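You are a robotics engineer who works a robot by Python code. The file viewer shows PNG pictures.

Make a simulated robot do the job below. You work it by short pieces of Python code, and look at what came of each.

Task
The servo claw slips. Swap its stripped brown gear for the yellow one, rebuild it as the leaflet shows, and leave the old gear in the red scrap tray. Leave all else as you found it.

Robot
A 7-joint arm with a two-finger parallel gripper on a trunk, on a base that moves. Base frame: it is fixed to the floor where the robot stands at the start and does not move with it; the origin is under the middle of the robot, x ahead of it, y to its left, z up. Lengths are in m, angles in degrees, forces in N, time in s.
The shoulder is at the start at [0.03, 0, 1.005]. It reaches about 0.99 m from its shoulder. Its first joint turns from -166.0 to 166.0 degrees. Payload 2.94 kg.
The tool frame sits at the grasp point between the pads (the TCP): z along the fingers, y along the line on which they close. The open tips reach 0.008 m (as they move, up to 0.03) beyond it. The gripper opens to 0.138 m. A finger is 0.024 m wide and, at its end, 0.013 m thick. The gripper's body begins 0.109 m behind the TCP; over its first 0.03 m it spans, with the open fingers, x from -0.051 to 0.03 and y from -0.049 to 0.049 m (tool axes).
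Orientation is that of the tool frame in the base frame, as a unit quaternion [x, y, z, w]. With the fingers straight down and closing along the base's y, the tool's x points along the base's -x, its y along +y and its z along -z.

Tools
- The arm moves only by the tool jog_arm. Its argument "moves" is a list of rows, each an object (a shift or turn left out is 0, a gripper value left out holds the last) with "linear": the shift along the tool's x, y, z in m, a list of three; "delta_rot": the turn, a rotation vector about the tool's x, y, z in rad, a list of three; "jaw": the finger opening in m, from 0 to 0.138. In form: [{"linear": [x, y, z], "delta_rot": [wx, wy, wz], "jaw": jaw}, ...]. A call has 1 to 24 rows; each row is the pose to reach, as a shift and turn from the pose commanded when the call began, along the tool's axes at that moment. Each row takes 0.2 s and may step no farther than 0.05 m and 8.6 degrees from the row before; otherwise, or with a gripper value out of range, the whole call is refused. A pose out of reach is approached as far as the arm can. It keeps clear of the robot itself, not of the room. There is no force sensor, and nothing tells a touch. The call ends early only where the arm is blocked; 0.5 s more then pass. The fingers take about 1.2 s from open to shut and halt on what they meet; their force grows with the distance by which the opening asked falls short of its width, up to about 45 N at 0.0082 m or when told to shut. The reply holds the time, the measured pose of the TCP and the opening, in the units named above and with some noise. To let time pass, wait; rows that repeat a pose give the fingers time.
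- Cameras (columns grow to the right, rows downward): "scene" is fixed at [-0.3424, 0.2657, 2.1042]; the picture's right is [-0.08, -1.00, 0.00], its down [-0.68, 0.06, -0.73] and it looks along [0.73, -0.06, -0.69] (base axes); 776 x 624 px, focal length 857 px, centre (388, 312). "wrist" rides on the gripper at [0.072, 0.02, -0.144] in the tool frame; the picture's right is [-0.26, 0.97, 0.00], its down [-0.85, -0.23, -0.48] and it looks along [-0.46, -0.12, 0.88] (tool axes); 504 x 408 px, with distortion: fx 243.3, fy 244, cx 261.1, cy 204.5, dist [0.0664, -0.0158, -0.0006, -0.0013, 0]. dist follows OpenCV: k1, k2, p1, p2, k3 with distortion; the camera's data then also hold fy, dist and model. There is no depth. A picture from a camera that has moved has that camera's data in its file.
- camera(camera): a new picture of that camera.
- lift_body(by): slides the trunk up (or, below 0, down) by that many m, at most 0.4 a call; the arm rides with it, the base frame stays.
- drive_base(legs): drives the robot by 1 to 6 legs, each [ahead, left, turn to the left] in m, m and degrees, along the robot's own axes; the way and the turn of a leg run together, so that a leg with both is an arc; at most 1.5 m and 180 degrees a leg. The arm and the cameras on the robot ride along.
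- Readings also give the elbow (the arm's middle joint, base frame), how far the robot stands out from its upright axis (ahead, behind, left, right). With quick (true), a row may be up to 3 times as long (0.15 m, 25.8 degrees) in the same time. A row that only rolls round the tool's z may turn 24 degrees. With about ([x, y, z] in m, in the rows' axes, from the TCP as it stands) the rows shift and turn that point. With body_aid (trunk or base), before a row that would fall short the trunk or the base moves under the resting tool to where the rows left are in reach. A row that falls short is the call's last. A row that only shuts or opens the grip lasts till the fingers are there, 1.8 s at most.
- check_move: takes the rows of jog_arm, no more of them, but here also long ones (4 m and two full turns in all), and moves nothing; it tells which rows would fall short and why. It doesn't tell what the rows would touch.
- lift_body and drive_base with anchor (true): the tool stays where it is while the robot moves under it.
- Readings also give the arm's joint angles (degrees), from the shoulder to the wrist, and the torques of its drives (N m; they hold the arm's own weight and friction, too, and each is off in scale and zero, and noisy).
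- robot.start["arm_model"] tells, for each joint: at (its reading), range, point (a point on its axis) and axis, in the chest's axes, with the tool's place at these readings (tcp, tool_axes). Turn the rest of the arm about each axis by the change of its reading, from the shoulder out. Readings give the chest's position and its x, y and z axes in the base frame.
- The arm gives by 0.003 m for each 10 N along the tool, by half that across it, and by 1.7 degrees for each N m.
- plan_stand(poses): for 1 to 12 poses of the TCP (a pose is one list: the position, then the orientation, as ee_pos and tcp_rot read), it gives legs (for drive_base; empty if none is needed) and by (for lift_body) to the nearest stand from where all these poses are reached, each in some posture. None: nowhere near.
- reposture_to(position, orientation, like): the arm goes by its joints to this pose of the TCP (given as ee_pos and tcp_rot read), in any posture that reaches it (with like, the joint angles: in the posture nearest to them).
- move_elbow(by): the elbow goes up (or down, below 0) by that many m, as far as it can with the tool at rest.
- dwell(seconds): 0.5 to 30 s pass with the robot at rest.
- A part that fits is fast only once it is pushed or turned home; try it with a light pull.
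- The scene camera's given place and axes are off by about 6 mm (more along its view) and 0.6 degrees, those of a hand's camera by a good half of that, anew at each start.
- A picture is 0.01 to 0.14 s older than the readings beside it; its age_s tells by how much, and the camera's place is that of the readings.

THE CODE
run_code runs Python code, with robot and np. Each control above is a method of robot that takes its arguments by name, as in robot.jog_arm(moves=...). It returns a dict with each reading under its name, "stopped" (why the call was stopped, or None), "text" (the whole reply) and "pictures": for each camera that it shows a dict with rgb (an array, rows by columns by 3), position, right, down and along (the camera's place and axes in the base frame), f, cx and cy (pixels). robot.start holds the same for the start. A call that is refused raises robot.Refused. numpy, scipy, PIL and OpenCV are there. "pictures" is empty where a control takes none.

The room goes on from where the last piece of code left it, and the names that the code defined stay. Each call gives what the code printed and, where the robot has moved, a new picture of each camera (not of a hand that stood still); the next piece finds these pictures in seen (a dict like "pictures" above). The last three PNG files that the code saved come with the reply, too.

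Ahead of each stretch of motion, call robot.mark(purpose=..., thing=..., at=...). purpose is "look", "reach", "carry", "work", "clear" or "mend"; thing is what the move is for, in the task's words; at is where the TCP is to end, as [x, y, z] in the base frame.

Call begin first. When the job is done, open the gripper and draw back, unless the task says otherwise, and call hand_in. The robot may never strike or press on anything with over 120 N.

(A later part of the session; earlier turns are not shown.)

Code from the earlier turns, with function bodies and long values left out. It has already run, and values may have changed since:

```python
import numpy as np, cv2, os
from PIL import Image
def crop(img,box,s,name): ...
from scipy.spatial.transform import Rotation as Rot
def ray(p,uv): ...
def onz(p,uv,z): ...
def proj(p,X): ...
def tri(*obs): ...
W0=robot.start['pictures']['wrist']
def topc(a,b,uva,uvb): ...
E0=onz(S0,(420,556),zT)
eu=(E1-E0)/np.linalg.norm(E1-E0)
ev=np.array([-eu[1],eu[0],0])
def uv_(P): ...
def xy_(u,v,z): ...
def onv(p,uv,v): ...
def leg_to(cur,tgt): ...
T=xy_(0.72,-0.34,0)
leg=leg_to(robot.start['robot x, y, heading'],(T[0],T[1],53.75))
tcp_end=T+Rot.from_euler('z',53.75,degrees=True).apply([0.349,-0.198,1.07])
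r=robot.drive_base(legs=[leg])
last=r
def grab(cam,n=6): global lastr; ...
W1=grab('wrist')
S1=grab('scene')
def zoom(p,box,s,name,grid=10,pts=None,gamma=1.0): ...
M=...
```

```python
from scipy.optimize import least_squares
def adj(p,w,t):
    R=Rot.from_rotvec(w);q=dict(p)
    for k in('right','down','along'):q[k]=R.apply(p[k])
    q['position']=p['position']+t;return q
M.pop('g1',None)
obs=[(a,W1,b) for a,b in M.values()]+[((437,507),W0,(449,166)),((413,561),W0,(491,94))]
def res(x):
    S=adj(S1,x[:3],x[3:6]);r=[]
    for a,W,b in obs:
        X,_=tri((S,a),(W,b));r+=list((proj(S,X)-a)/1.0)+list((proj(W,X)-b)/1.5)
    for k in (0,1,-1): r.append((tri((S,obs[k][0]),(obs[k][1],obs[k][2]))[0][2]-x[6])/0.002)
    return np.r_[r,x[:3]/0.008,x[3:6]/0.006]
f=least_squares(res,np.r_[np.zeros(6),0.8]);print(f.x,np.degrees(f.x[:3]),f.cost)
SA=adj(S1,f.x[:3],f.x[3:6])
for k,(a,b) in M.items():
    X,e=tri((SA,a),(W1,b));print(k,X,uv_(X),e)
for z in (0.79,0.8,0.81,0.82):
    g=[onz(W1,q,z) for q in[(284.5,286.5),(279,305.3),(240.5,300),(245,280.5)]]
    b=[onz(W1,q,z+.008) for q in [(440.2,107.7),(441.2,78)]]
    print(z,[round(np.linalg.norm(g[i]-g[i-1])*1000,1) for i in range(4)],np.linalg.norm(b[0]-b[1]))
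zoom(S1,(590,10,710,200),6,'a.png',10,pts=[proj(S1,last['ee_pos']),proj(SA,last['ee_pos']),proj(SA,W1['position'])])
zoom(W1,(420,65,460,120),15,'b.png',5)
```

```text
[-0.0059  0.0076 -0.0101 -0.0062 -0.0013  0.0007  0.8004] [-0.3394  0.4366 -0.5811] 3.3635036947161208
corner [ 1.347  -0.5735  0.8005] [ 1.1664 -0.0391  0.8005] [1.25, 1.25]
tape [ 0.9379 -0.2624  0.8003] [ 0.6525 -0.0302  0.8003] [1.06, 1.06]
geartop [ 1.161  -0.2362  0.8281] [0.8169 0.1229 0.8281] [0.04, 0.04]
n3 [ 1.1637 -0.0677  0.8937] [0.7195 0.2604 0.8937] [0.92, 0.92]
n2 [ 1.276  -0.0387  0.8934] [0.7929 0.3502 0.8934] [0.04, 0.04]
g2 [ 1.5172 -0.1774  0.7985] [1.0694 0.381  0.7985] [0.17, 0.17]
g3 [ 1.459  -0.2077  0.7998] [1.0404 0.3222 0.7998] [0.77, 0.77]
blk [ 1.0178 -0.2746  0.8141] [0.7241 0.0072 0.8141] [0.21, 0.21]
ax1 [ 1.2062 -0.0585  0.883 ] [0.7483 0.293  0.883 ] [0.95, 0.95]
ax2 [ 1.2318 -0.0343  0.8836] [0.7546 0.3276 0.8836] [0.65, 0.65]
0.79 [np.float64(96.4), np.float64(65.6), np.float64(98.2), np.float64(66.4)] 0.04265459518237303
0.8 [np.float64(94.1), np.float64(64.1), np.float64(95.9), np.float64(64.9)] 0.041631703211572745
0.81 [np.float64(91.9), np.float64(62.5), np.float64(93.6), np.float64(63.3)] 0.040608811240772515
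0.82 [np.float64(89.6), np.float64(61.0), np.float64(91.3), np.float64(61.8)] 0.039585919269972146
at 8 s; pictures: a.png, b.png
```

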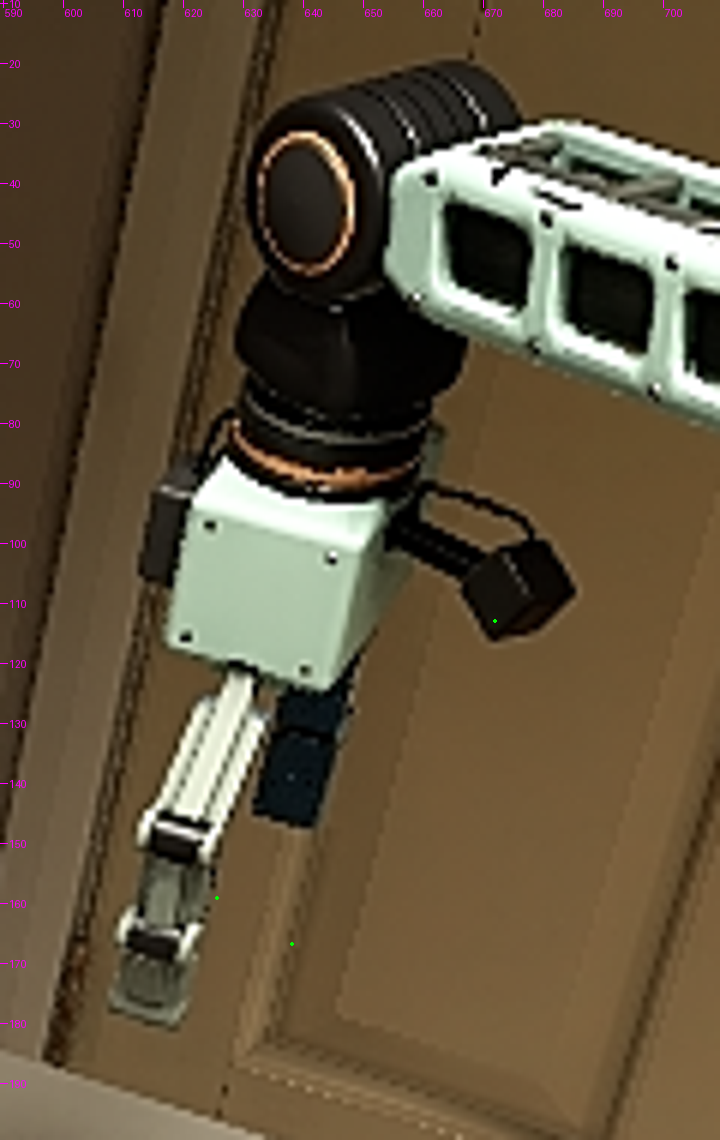

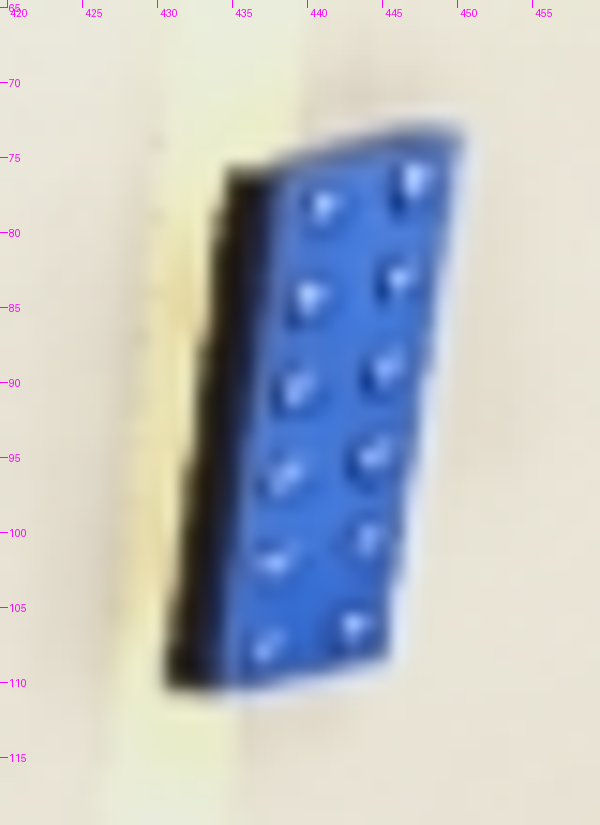

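```python
robot.mark(purpose='reach',thing='servo claw',at=(np.array(last['ee_pos'])+ev*0.11).tolist())
r=robot.drive_base(legs=[[0.11,0,0]]);print(r['text']);last=r
print(uv_(r['robot x, y, heading'][:2]+[0]))
W2=grab('wrist');print({k:v for k,v in W2.items() if 'rgb' not in k})
zoom(W2,(280,80,504,300),6,'a.png',10)
```

```text
time_s: 9.6
ee_pos: [1.2292, -0.3067, 1.0707]
tcp_rot: [-0.454, 0.891, 0.0, 0.0]
width: 0.1376
joint angles: [24.4, -1.6, -7.3, 101.0, -0.2, 80.6, -31.6]
joint torques: [0.39, -9.59, -0.02, -7.25, 0.1, -0.01, -0.11]
elbow: [0.906, -0.4409, 1.3669]
trunk travel left (down, up): [-0.225, 0.229]
robot x, y, heading: [0.8631, -0.4719, 54.0]
stands out: [0.399, 0.283, 0.283, 0.291]
chest position: [0.8652, -0.4717, 1.0058]
chest axes: [[0.5876, 0.8091, 0.0], [-0.8091, 0.5876, 0.0], [0.0, 0.0, 1.0]]
[ 0.7161 -0.2433  0.    ]
{'position': array([ 1.1695, -0.3536,  1.2136]), 'right': array([-0.6263,  0.7796, -0.0015]), 'down': array([0.6859, 0.552 , 0.4741]), 'along': array([ 0.3705,  0.2959, -0.8805]), 'f': 243.3, 'cx': 261.1, 'cy': 204.5, 'fy': 244.0, 'dist': array([ 0.0664, -0.0158, -0.0006, -0.0013,  0.    ]), 'model': 'radial', 'age_s': 0.026, 'possd': array([0., 0., 0.])}
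at 10 s; pictures: scene, wrist, a.png
```

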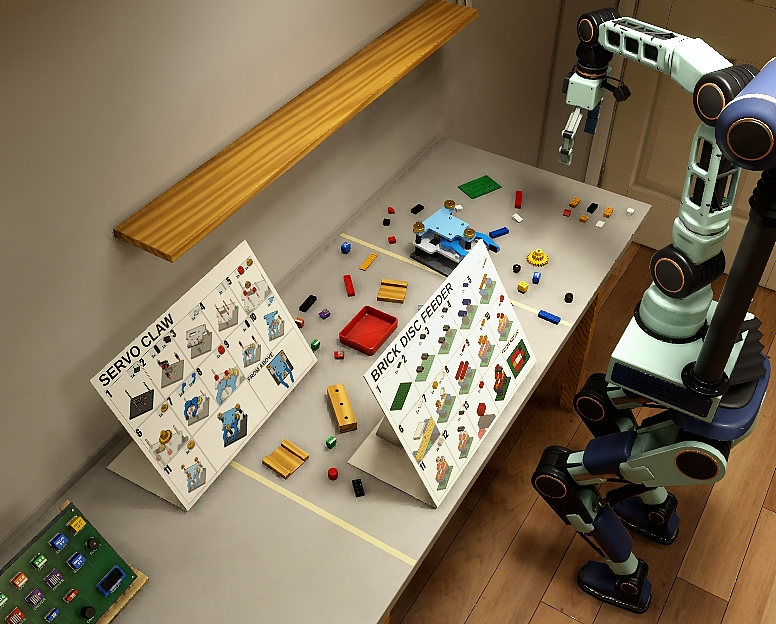

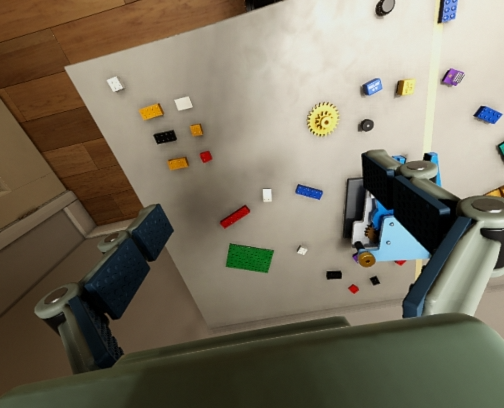

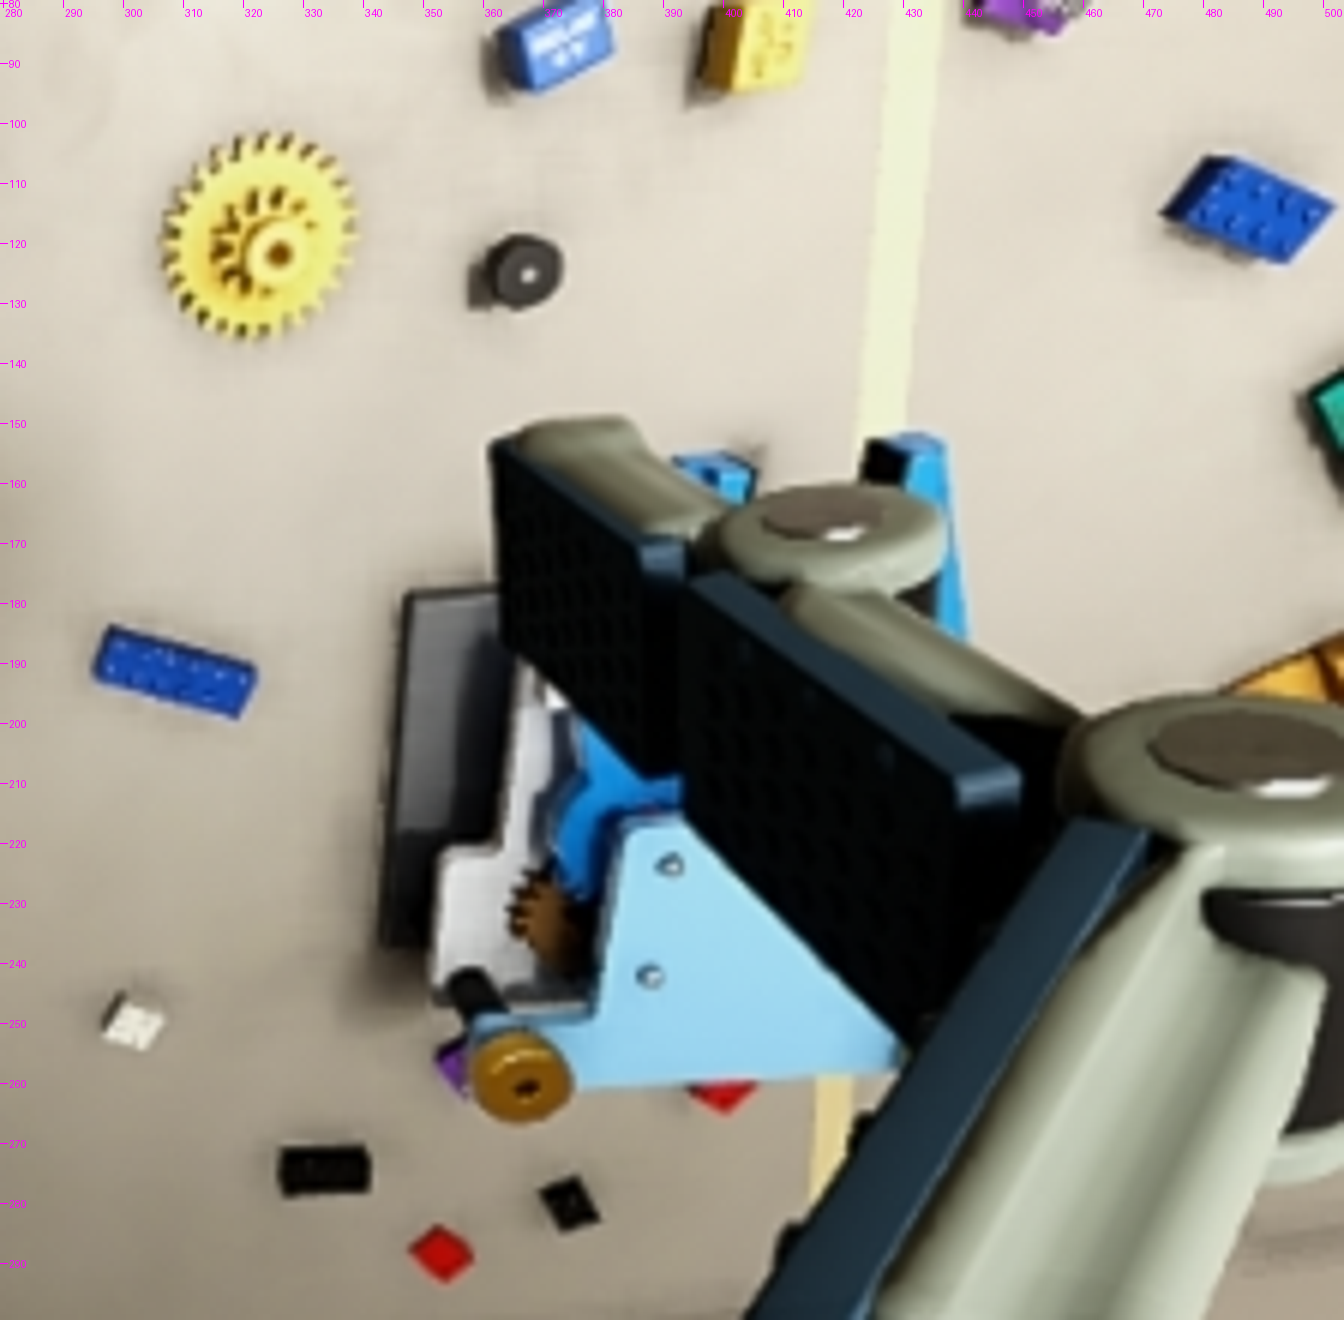

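```python
RT=np.array([eu,ev,[0,0,1.]]);OT=np.array([E0[0],E0[1],0.])   # base -> table frame
def toT(P): return RT@(np.array(P,float)-OT)
def toB(P): return RT.T@np.array(P,float)+OT
def camT(p):
    q=dict(p);q['position']=toT(p['position'])
    for k in('right','down','along'):q[k]=RT@p[k]
    return q
R0=np.array([[0,-1,0],[-1,0,0],[0,0,-1.]]).T
def Rpsi(psi): return Rot.from_euler('z',psi,degrees=True).as_matrix()@R0
def meas(r):
    return toT(r['ee_pos']),RT@Rot.from_quat(r['tcp_rot']).as_matrix()
def ypr(R):
    return np.degrees(Rot.from_matrix(R@R0.T).as_euler('xyz'))
CMD=dict(p=meas(last)[0],psi=0.2,jaw=0.138,tilt=np.zeros(2))
CMD['p'][2]=1.070
LOG=[]
def Rfull(psi,tilt): return Rot.from_rotvec(np.radians([tilt[0],tilt[1],0])).as_matrix()@Rpsi(psi)
def send(states,show=True,check=False):
    """states: list of [u,v,z,psi,jaw,(tx,ty)]"""
    global last
    Rc=Rfull(CMD['psi'],CMD['tilt']);rows=[]
    for s in states:
        t=s[5:7] if len(s)>5 else CMD['tilt']
        rv=Rot.from_matrix(Rc.T@Rfull(s[3],t)).as_rotvec()
        rows.append(dict(linear=(Rc.T@(np.array(s[:3])-CMD['p'])).tolist(),delta_rot=rv.tolist(),jaw=float(np.clip(s[4],0,0.138))))
    if check: return robot.check_move(moves=rows)['text']
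    r=robot.jog_arm(moves=rows);last=r
    s=states[-1];CMD.update(p=np.array(s[:3],float),psi=float(s[3]),jaw=float(s[4]))
    if len(s)>5: CMD['tilt']=np.array(s[5:7],float)
    p,R=meas(r);LOG.append(dict(cmd=np.r_[CMD['p'],CMD['psi'],CMD['jaw']],p=p,R=R,r={k:v for k,v in r.items() if k!='pictures'}))
    if show or r['stopped']: print('t',r['time_s'],'cmd',np.r_[CMD['p'],CMD['psi']],'err mm',((p-CMD['p'])*1000).round(1),'rpy',ypr(R).round(2),'w',r['width'],'stop',r['stopped'],'\n  q',r['joint angles'],'tau',r['joint torques'],'chest',toT(r['chest position']))
    if r['stopped']: print(r['text'])
    return r
def cur(): return np.r_[CMD['p'],CMD['psi'],CMD['jaw']]
def path(wps,step=0.04,dpsi=8.0,rad=0.03,ease=True,nmin=1):
    """wps: [u,v,z,psi,jaw], None keeps. Rounded corners, eased ends."""
    P=[cur()]
    for w in wps:
        w=list(w)+[None]*(5-len(w));P.append(np.array([P[-1][i] if w[i] is None else w[i] for i in range(5)],float))
    D=[P[0]]
    for i in range(1,len(P)-1):
        a,b,c=P[i-1],P[i],P[i+1];la=np.linalg.norm((b-a)[:3]);lc=np.linalg.norm((c-b)[:3])
        if la<1e-6 or lc<1e-6: D.append(b);continue
        rr=min(rad,la/2,lc/2);A=b+(a-b)*rr/la;C=b+(c-b)*rr/lc
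        for t in np.linspace(0,1,9):D.append((1-t)**2*A+2*t*(1-t)*b+t*t*C)
    D.append(P[-1]);D=np.array(D)
    d=np.diff(D,axis=0);c=np.maximum(np.linalg.norm(d[:,:3],axis=1)/step,np.abs(d[:,3])/dpsi)+1e-9
    s=np.r_[0,np.cumsum(c)];L=s[-1]
    if ease and L>1.5:
        n=int(np.ceil(L+1.0));w=np.ones(n);w[0]=w[-1]=0.5
    else: n=max(nmin,int(np.ceil(L-1e-6)));w=np.ones(n)
    t=np.cumsum(w)/w.sum()*L
    return [np.array([np.interp(x,s,D[:,k]) for k in range(5)]) for x in t]
def go(wps,show=True,**k):
    st=path(wps,**k)
    while st:
        n=len(st) if len(st)<=24 else min(24,(len(st)+1)//2)
        n=max(1,min(n,next((i for i,s in enumerate(st) if abs(s[3]-CMD['psi'])>170),99)))
        r=send(st[:n],show=show and n==len(st));st=st[n:]
        if r['stopped']: raise RuntimeError('stopped')
    return r
def mark(purpose,thing,at): robot.mark(purpose=purpose,thing=thing,at=toB(at[:3]).tolist())
VIEWS={}
def view(name,n=5):
    q=camT(grab('wrist',n));q['cmd']=cur();q['meas']=meas(last);q['width']=last['width'];VIEWS[name]=q
    Rc=Rfull(CMD['psi'],CMD['tilt']);q['Rc']=Rc
    print(name,'cam in cmd frame mm',(Rc.T@(q['position']-CMD['p'])*1000).round(2),'along',Rc.T@q['along'],'right',Rc.T@q['right'])
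    return q
ST=camT(SA)
w2=view('w2')
for n,uv in dict(n1=(419,226),n2=(449.3,202.5),n3=(469.2,231.5)).items(): print(n,onz(ST,uv,0.893))
print(tri((camT(W1),(372,305)),(w2,(367,260.4))))
mark('reach','thumb nuts of the servo claw',[0.745,0.32,0.975])
go([[0.745,0.32,0.975,0,0.138]])
a=view('a');zoom(a,(130,20,400,300),5,'a.png',10)
```

```text
w2 cam in cmd frame mm [  73.05   20.66 -143.6 ] along [-0.4573 -0.1254  0.8805] right [-0.2617  0.9652  0.0015]
n1 [0.6774 0.3672 0.893 ]
n2 [0.7932 0.3503 0.893 ]
n3 [0.7194 0.2598 0.893 ]
(array([0.7949, 0.3436, 0.8982]), [0.44, 0.44])
t 11.9 cmd [0.745 0.32  0.975 0.   ] err mm [-0.8  2.9  0.5] rpy [-0.15 -0.05  0.26] w 0.1376 stop None 
  q [5.7, 26.5, 3.7, 79.7, -1.8, 73.9, -1.8] tau [1.0, -17.19, 0.41, -7.03, 0.18, -0.05, -0.15] chest [ 0.7177 -0.2414  1.0058]
a cam in cmd frame mm [  68.9    20.12 -143.5 ] along [-0.459  -0.1225  0.88  ] right [-0.2576  0.9662  0.0002]
at 12 s; pictures: scene, wrist, a.png
```

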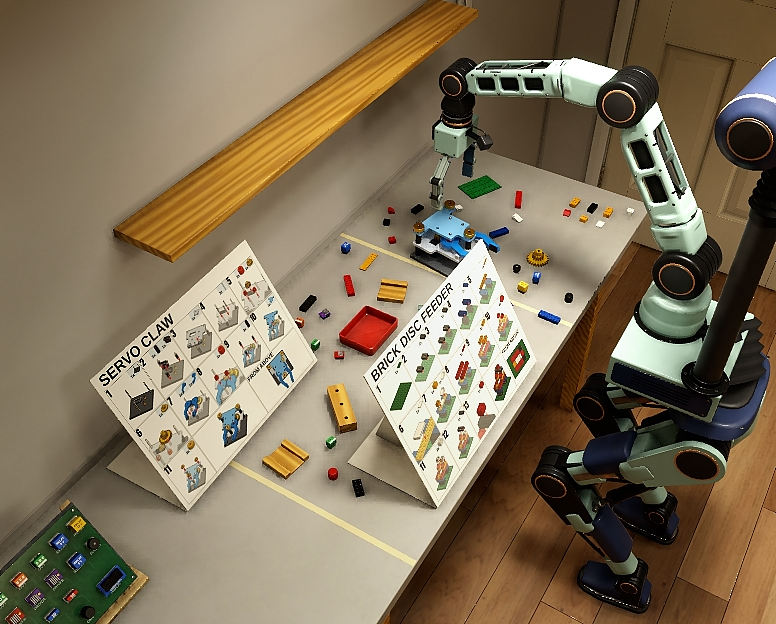

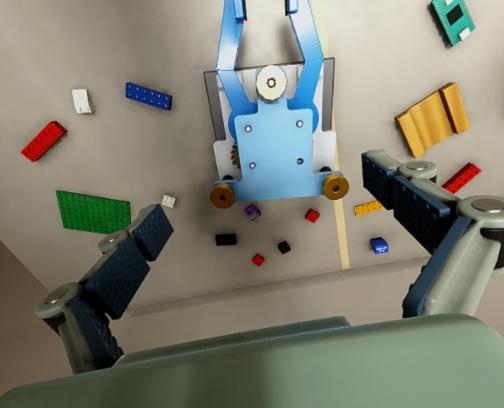

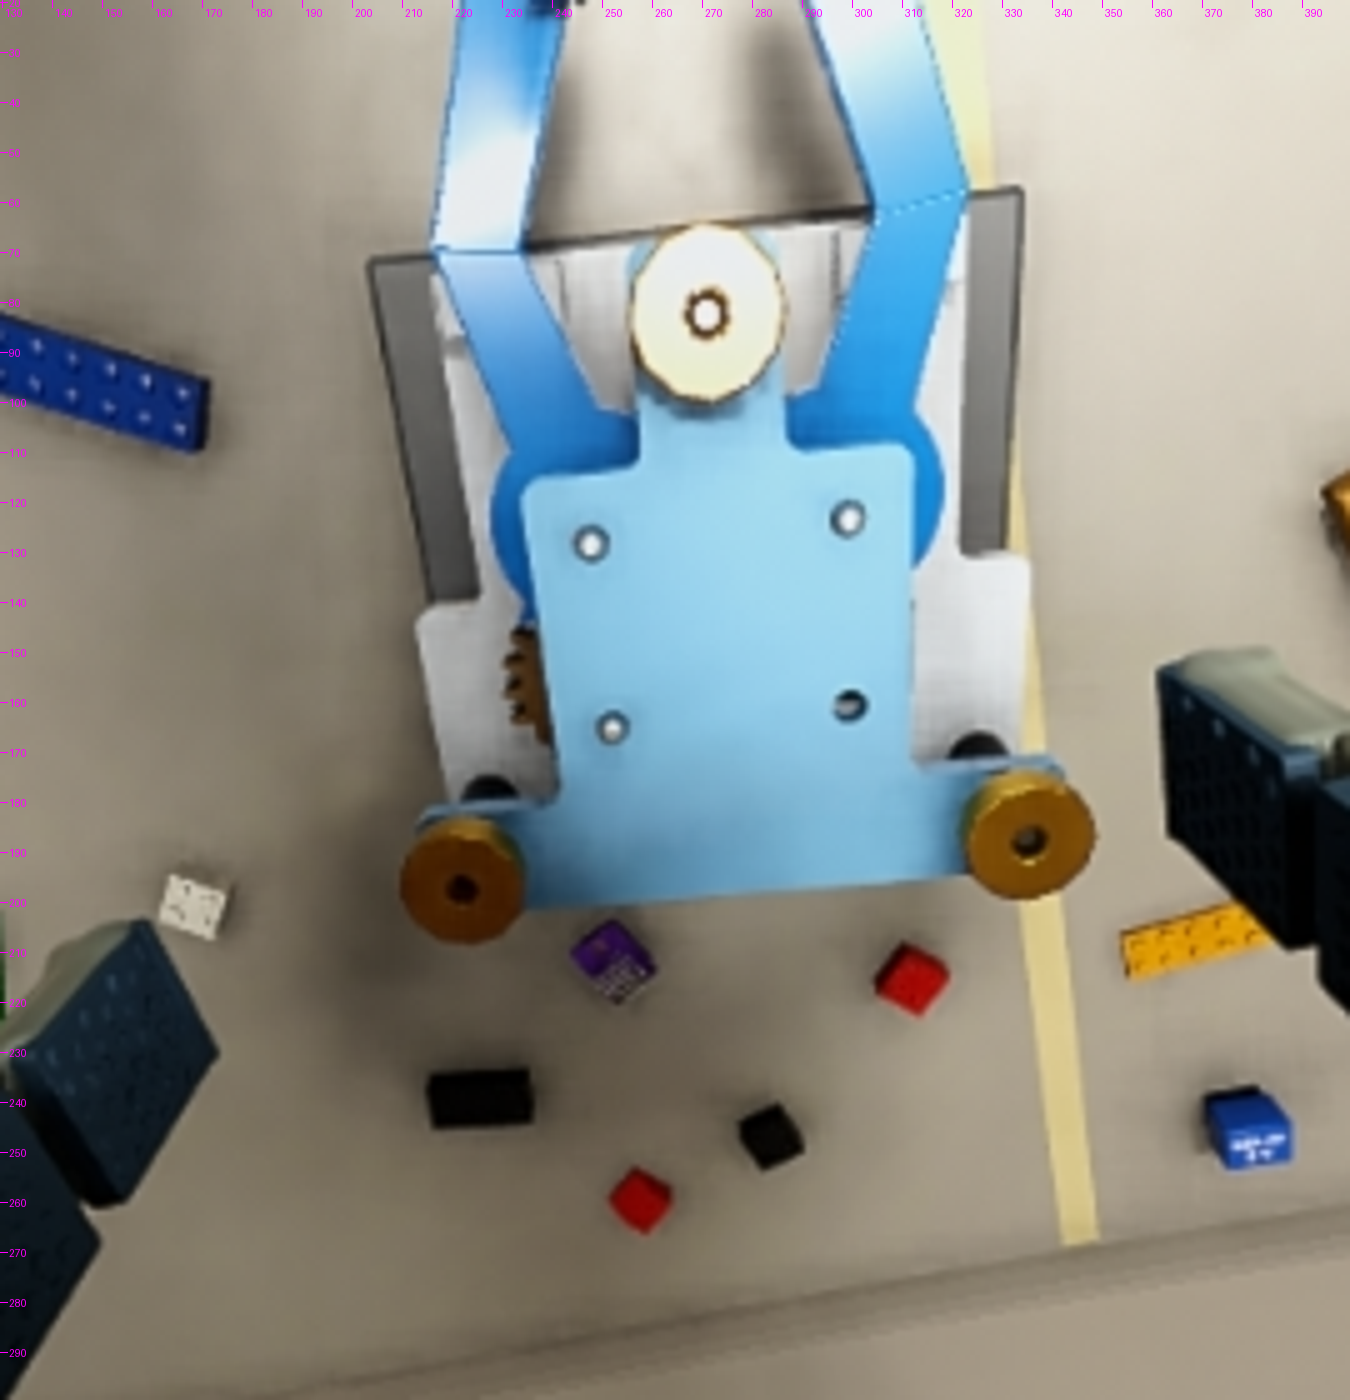

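```python
w1=camT(W1)
print('n2',tri((w2,(367,260.4)),(a,(222,197.2))),tri((w1,(372,305)),(a,(222,197.2))))
print('n3',tri((w1,(414.5,262.5)),(a,(270.7,82))))
print('ax1',tri((w2,(391,223.5)),(a,(247.6,128.2))))
print('ax2',tri((w2,(387.8,242)),(a,(252,165))))
print('basecorner',tri((w2,(346.8,178.3)),(a,(203,71))))
print('white',tri((w2,(301.7,250)),(a,(168,201))))
print('green',tri((w2,(273.5,251)),(a,(130,202))))
def ortho(p,z,c,half,res,name=None,pts=None,grid=0.01,gamma=1,ang=0,ret=False):
    from PIL import ImageDraw
    hx,hy=(half,half) if np.isscalar(half) else half
    nx,ny=int(2*hx/res),int(2*hy/res)
    X,Y=np.meshgrid((np.arange(nx)+.5)*res-hx,hy-(np.arange(ny)+.5)*res)
    ca,sa=np.cos(np.radians(ang)),np.sin(np.radians(ang))
    P=np.stack([c[0]+ca*X.ravel()-sa*Y.ravel(),c[1]+sa*X.ravel()+ca*Y.ravel(),np.full(X.size,z)],1)
    m=proj(p,P).reshape(ny,nx,2).astype(np.float32)
    im=cv2.remap(p.get('rgbf',p['rgb']).astype(np.float32),m[...,0],m[...,1],cv2.INTER_CUBIC)
    im=255*(np.clip(im,0,255)/255)**gamma
    if ret: return im
    I=Image.fromarray(im.astype(np.uint8));d=ImageDraw.Draw(I)
    if grid:
        c0=c if ang==0 else (0,0)
        for x in np.arange(np.ceil((c0[0]-hx)/grid),np.floor((c0[0]+hx)/grid)+1)*grid:
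            X=(x-c0[0]+hx)/res;d.line([(X,0),(X,8)],fill=(255,0,255));d.text((X+2,8),'%.0f'%(x*1000),fill=(255,0,255))
        for y in np.arange(np.ceil((c0[1]-hy)/grid),np.floor((c0[1]+hy)/grid)+1)*grid:
            Y=(c0[1]+hy-y)/res;d.line([(0,Y),(8,Y)],fill=(255,0,255));d.text((10,Y-5),'%.0f'%(y*1000),fill=(255,0,255))
    if pts is not None:
        for q in np.atleast_2d(pts):
            dx,dy=q[0]-c[0],q[1]-c[1];X=(ca*dx+sa*dy+hx)/res;Y=(hy-(-sa*dx+ca*dy))/res;d.ellipse([X-1.5,Y-1.5,X+1.5,Y+1.5],fill=(0,255,0))
    if name: I.save(name)
    return I
ortho(a,0.885,(0.73,0.295),0.1,0.0002,'a.png')
ortho(w2,0.80,(0.87,0.23),(0.32,0.26),0.0005,'b.png',grid=0.05)
r=robot.jog_arm if False else None
```

```text
n2 (array([0.7934, 0.3504, 0.8915]), [0.31, 0.31]) (array([0.7929, 0.3498, 0.8937]), [0.03, 0.03])
n3 (array([0.7195, 0.261 , 0.8943]), [0.16, 0.16])
ax1 (array([0.749 , 0.2927, 0.8812]), [0.24, 0.24])
ax2 (array([0.7549, 0.3282, 0.8817]), [0.15, 0.15])
basecorner (array([0.788 , 0.2354, 0.8021]), [0.07, 0.07])
white (array([0.8962, 0.3744, 0.8042]), [0.72, 0.72])
green (array([0.9548, 0.366 , 0.797 ]), [0.69, 0.69])
at 12 s; pictures: a.png, b.png
```

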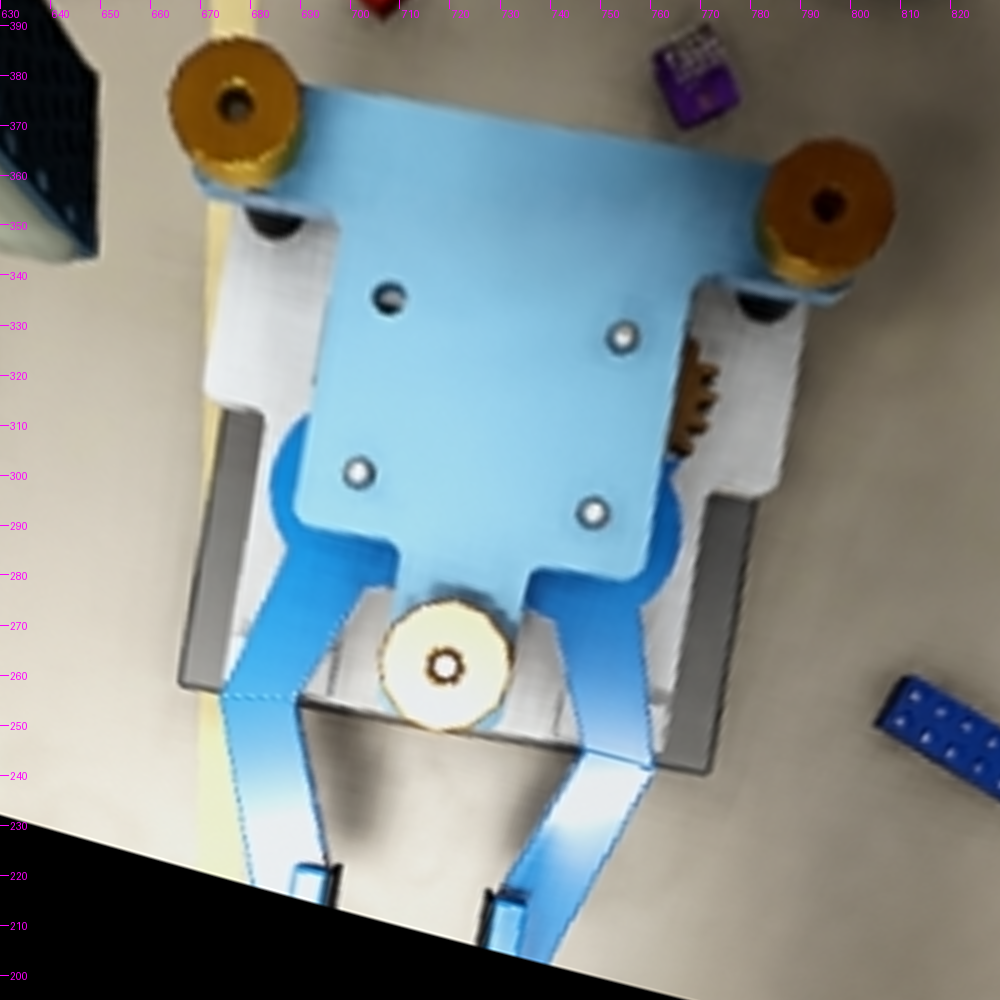

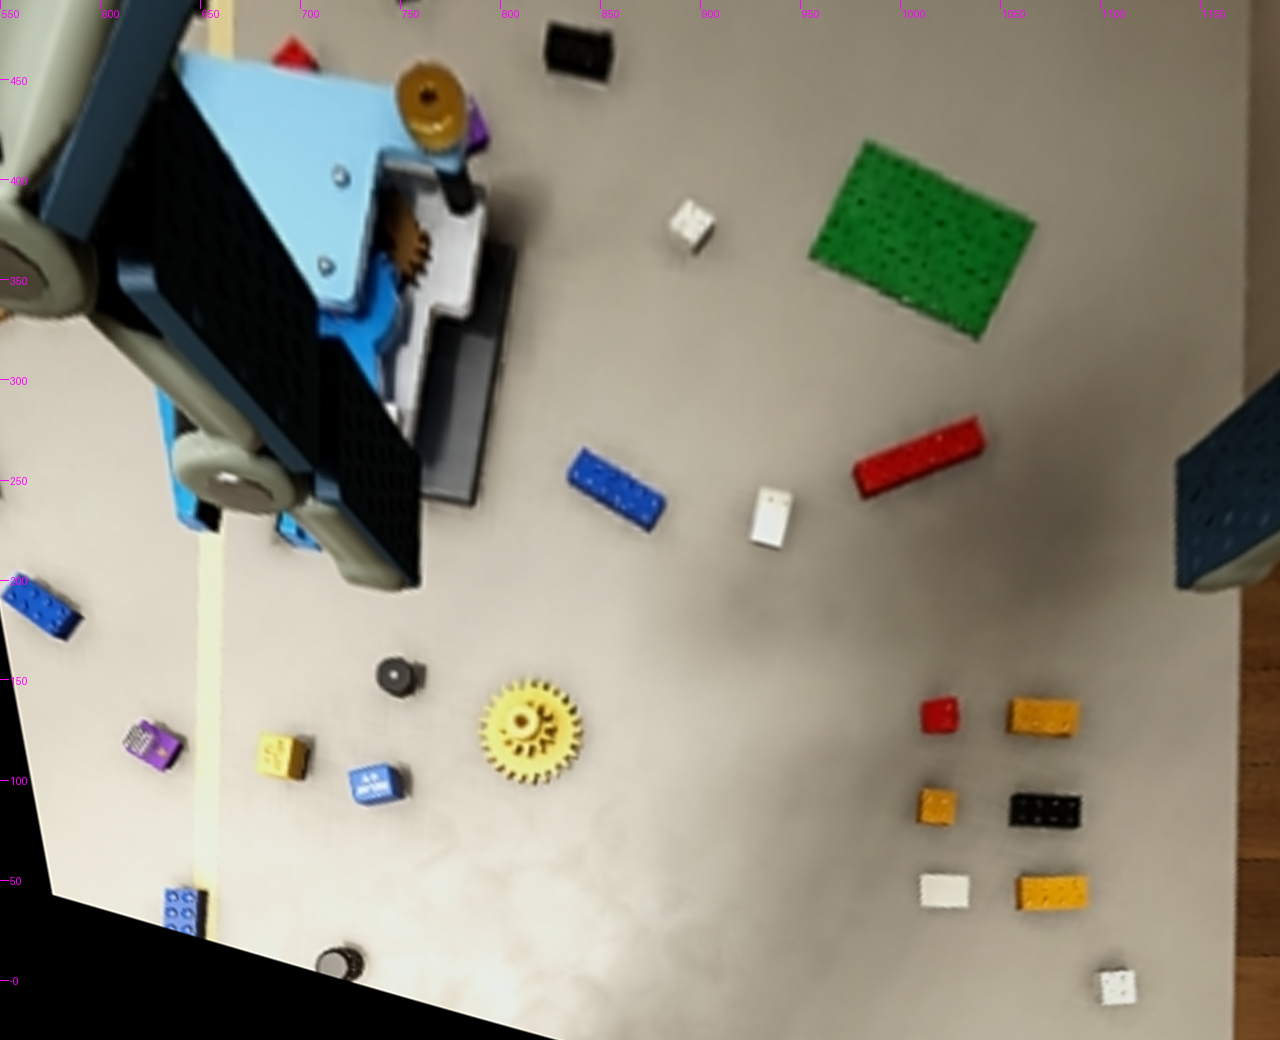

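```python
mark('reach','rear right thumb nut',[0.7935,0.350,0.95])
go([[0.7935,0.350,0.95,-120,0.042]],dpsi=8.4)
b=view('b');zoom(b,(150,60,390,330),5,'a.png',10)
```

```text
t 15.5 cmd [   0.7935    0.35      0.95   -120.    ] err mm [-0.2 -0.4  0.5] rpy [   0.41   -0.   -119.82] w 0.0426 stop None 
  q [-4.8, 33.9, -20.2, 73.8, 11.3, 74.3, 104.7] tau [-0.05, -18.86, -1.64, -7.02, -0.01, -0.09, -0.14] chest [ 0.7176 -0.2415  1.0058]
b cam in cmd frame mm [  73.64   18.93 -144.3 ] along [-0.4662 -0.1215  0.8763] right [-0.2566  0.9665 -0.0024]
at 15 s; pictures: scene, wrist, a.png
```

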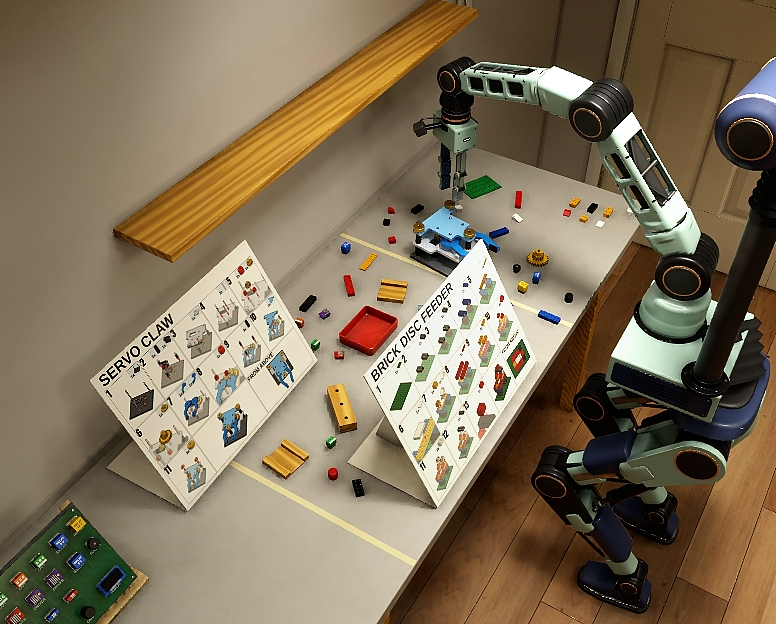

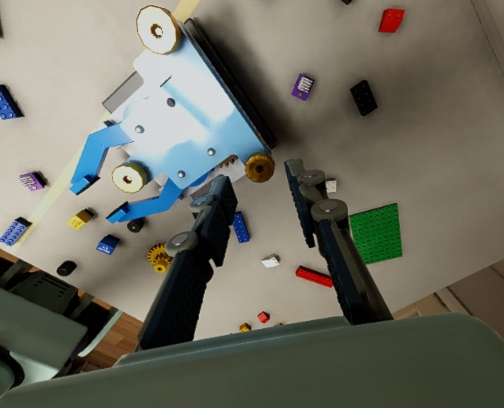

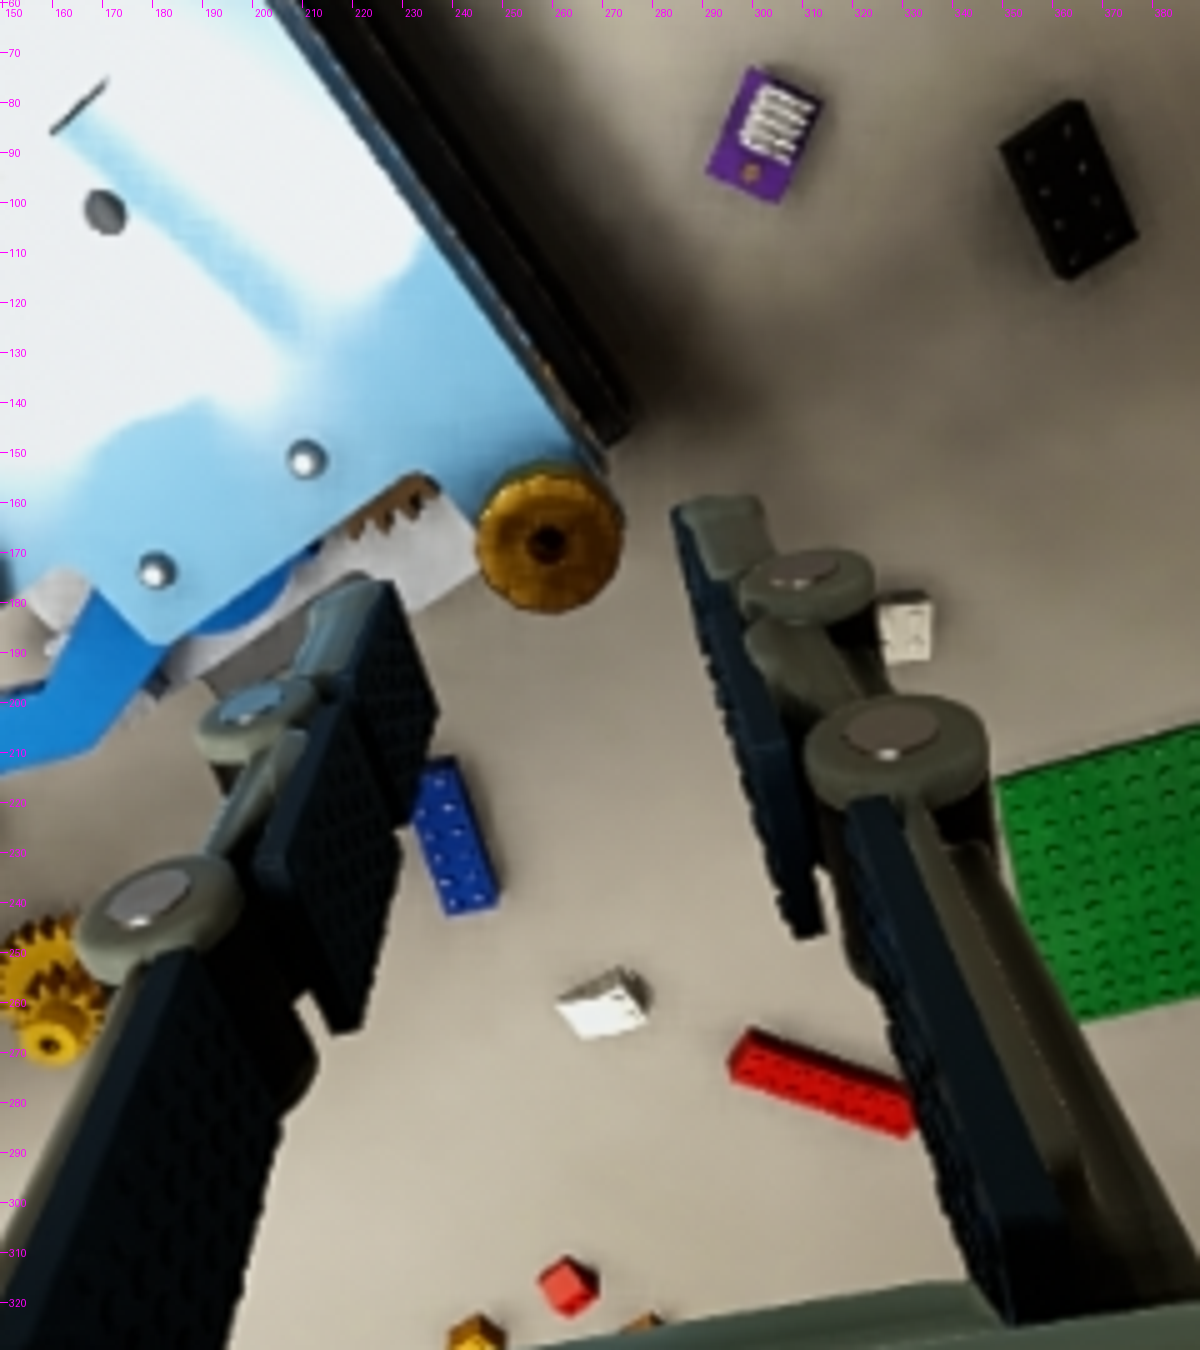

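```python
def mount(q,m):
    p,R=m;return (R.T@(q['position']-p)*1000).round(2),R.T@q['along'],R.T@q['right']
print(mount(camT(W0),meas(robot.start)))
for n in('w2','a','b'): print(n,mount(VIEWS[n],VIEWS[n]['meas']))
print(lastr.keys())
r=robot.dwell(seconds=0.5);last=r;print(meas(r)[0]-CMD['p'],ypr(meas(r)[1]),r['joint angles'],toT(r['chest position']))
b2=view('b2');print(mount(b2,b2['meas']))
print(cv2.phaseCorrelate(b['rgbf'][20:150,100:280].mean(2),b2['rgbf'][20:150,100:280].mean(2)))
zoom(b2,(200,145,320,260),11,'a.png',5,gamma=0.55)
zoom(a,(120,140,400,275),5.5,'b.png',10,gamma=0.55)
```

```text
(array([  74.2,   21. , -144. ]), array([-0.4581, -0.1254,  0.88  ]), array([-0.2612,  0.9653,  0.0016]))
w2 (array([  73.03,   20.73, -142.9 ]), array([-0.4572, -0.1258,  0.8805]), array([-0.2626,  0.9649,  0.0015]))
a (array([  72.09,   19.47, -142.82]), array([-0.4608, -0.1238,  0.8789]), array([-0.2619,  0.965 , -0.0013]))
b (array([  72.53,   19.61, -144.33]), array([-0.4595, -0.1229,  0.8796]), array([-0.2596,  0.9657, -0.0006]))
dict_keys(['stopped', 'text', 'taken', 'pictures'])
[-0.0004 -0.0004  0.0004] [   0.3171   -0.0669 -119.9181] [-4.8, 33.9, -20.3, 73.8, 11.3, 74.3, 104.8] [ 0.7177 -0.2414  1.0058]
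b2 cam in cmd frame mm [  73.69   19.06 -144.2 ] along [-0.466  -0.1225  0.8763] right [-0.2577  0.9662 -0.0019]
(array([  72.72,   19.51, -144.23]), array([-0.461 , -0.1222,  0.879 ]), array([-0.2591,  0.9659, -0.0016]))
((0.03120045810693739, 0.7257671291957308), 1.0126893977705607)
at 16 s; pictures: scene, wrist, a.png, b.png
```

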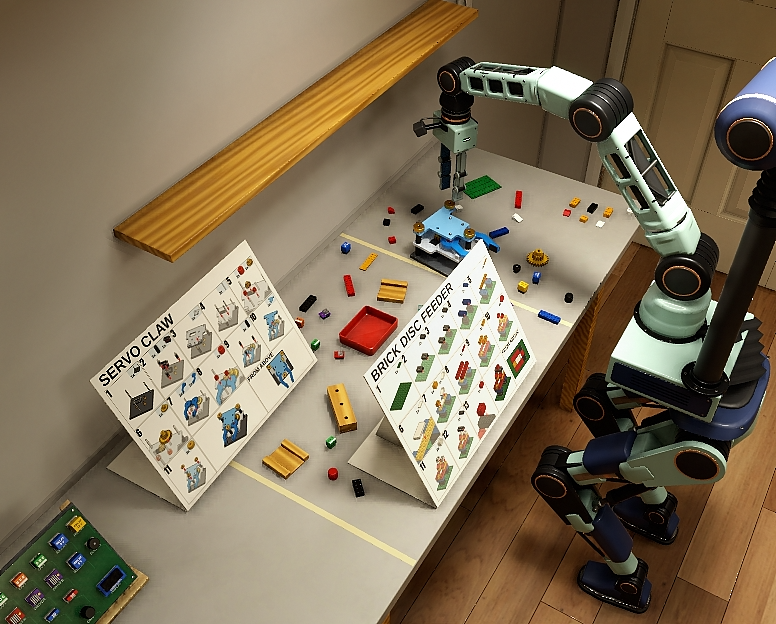

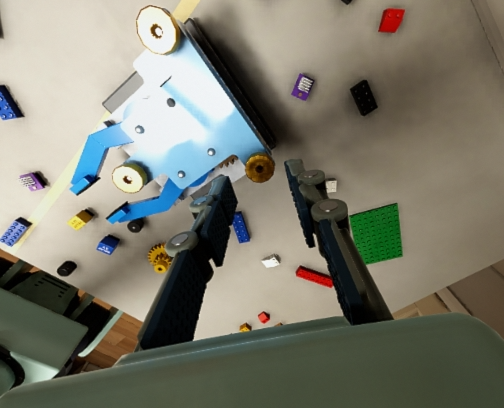

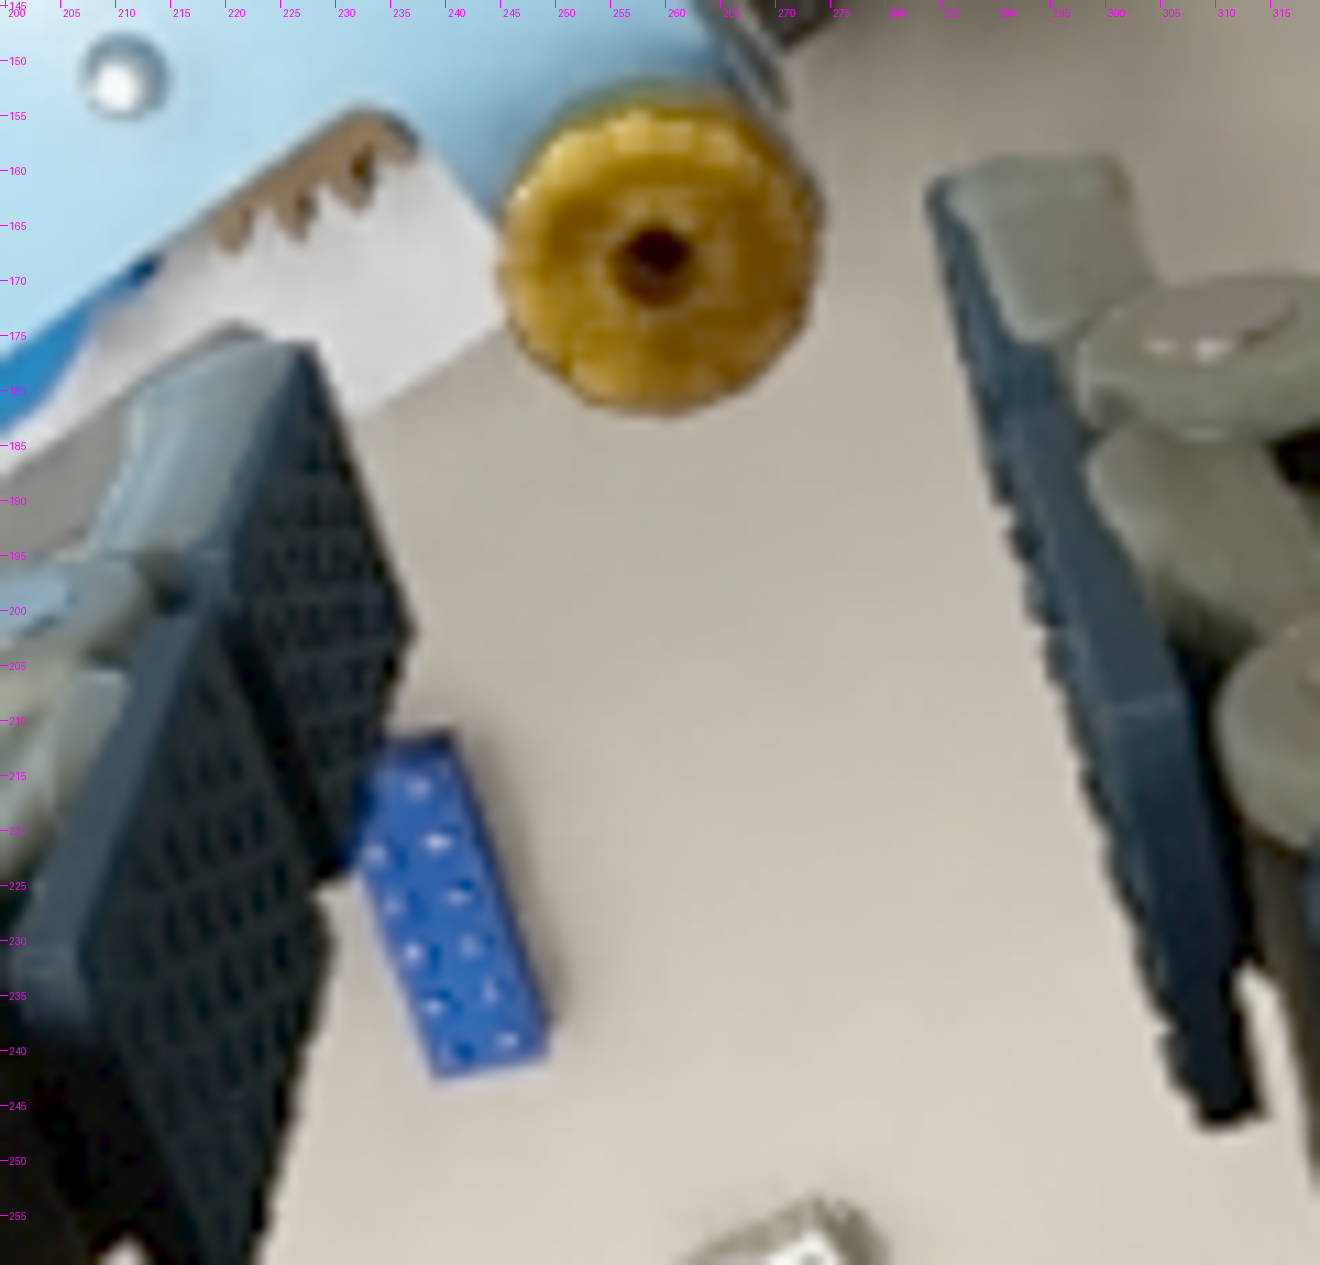

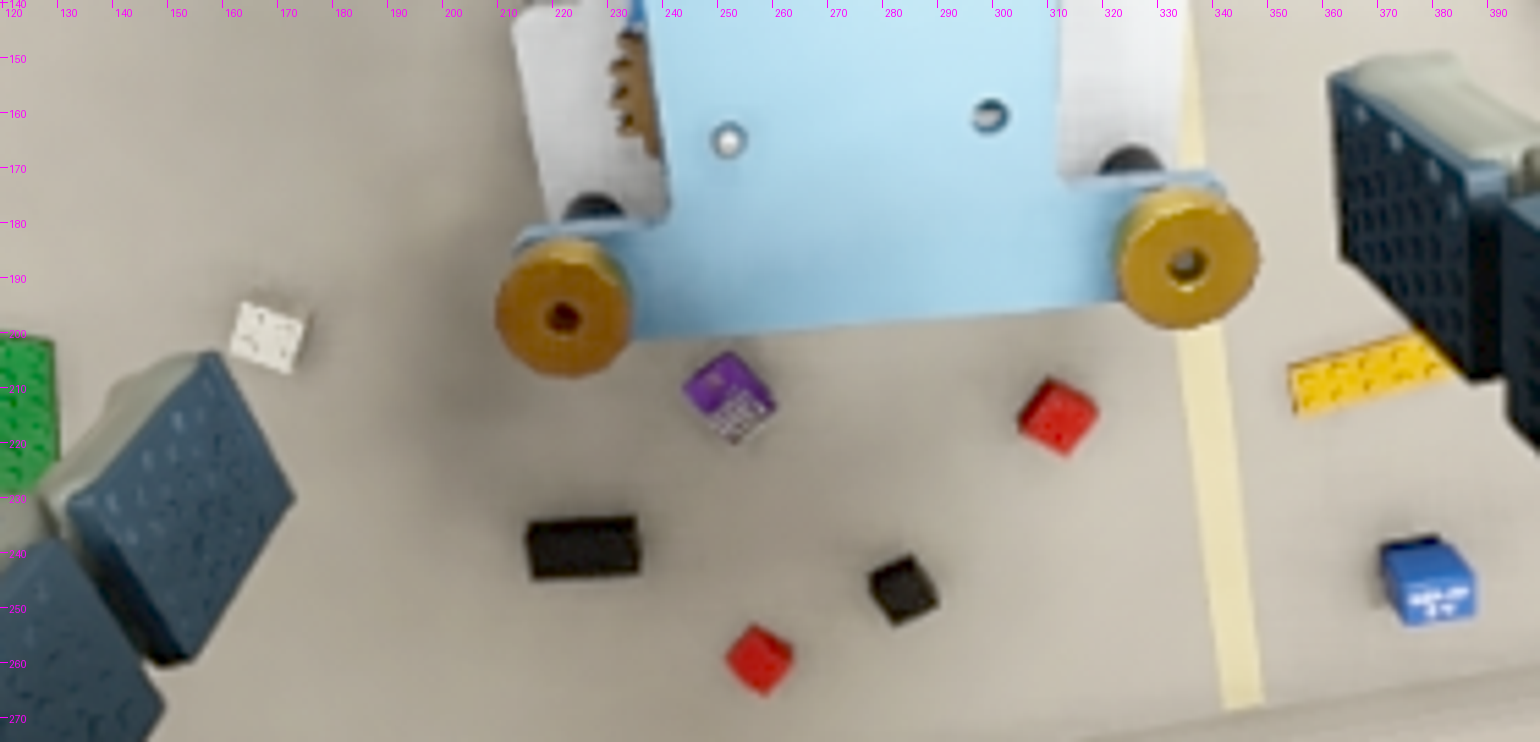

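```python
VIEWS['w1']=w1
s15,c15=np.sin(np.radians(15)),np.cos(np.radians(15));th=np.radians(28.4)
m_al=np.array([-np.sin(th)*c15,-np.sin(th)*s15,np.cos(th)]);m_r=np.array([-s15,c15,0]);m_d=np.cross(m_al,m_r)
MR=np.array([m_r,m_d,m_al]).T;MP=np.array([0.075*c15,0.075*s15,-0.1438])
def tcp(q):
    C=np.array([q['right'],q['down'],q['along']]).T;U,_,Vt=np.linalg.svd(C);R=U@Vt@MR.T
    return q['position']-R@MP,R
for n in('w2','a','b','b2'):
    p,R=tcp(VIEWS[n]);print(n,(p-VIEWS[n]['cmd'][:3])*1000,ypr(R),(p-VIEWS[n]['meas'][0])*1000)
HE=np.zeros(6)
def camat(p,R,he=None,base=W2):
    he=HE if he is None else he
    C=R@Rot.from_rotvec(he[:3]).as_matrix()@MR
    q=dict(base);q.update(position=p+R@(MP+he[3:6]),right=C[:,0],down=C[:,1],along=C[:,2]);return q
def cal(q,he=None):
    if isinstance(q,str):q=VIEWS[q]
    return camat(*tcp(q),he,q)
# features with first guess, refined by matching rectified patches against a reference view
def match(ref,oth,X,half=0.008,search=0.006,res=0.0002):
    A=ortho(ref,X[2],X,half,res,ret=True);B=ortho(oth,X[2],X,half+search,res,ret=True)
    c=cv2.matchTemplate(B,A,cv2.TM_CCOEFF_NORMED);j,i=np.unravel_index(c.argmax(),c.shape)
    if not(0<i<c.shape[1]-1 and 0<j<c.shape[0]-1): return None,0
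    di=(c[j,i-1]-c[j,i+1])/(2*(c[j,i-1]-2*c[j,i]+c[j,i+1]));dj=(c[j-1,i]-c[j+1,i])/(2*(c[j-1,i]-2*c[j,i]+c[j+1,i]))
    d=np.array([(i+di-(c.shape[1]-1)/2)*res,-(j+dj-(c.shape[0]-1)/2)*res,0])
    return proj(oth,X+d),c.max()
zoom(b2,(90,0,410,270),4.5,'a.png',10)
A_=ortho(cal('a'),0.882,(0.73,0.31),0.085,0.00025);B_=ortho(cal('b2'),0.882,(0.73,0.31),0.085,0.00025)
Image.fromarray(np.hstack([A_,B_])).save('b.png')
```

```text
w2 [-0.8866 -0.9634 -0.3275] [-0.117  -0.0593  0.0324] [-0.8866 -0.9634 -1.0275]
a [-0.8015  3.468  -0.3489] [-0.0386  0.0004  0.073 ] [ 0.0463  0.575  -0.8489]
b [-0.1945 -0.1591  1.0274] [   0.4223    0.0309 -119.8676] [0.0437 0.2335 0.5274]
b2 [-0.2837 -0.135   0.9287] [   0.4156    0.0015 -119.9314] [0.0943 0.2362 0.5287]
at 16 s; pictures: a.png, b.png
```

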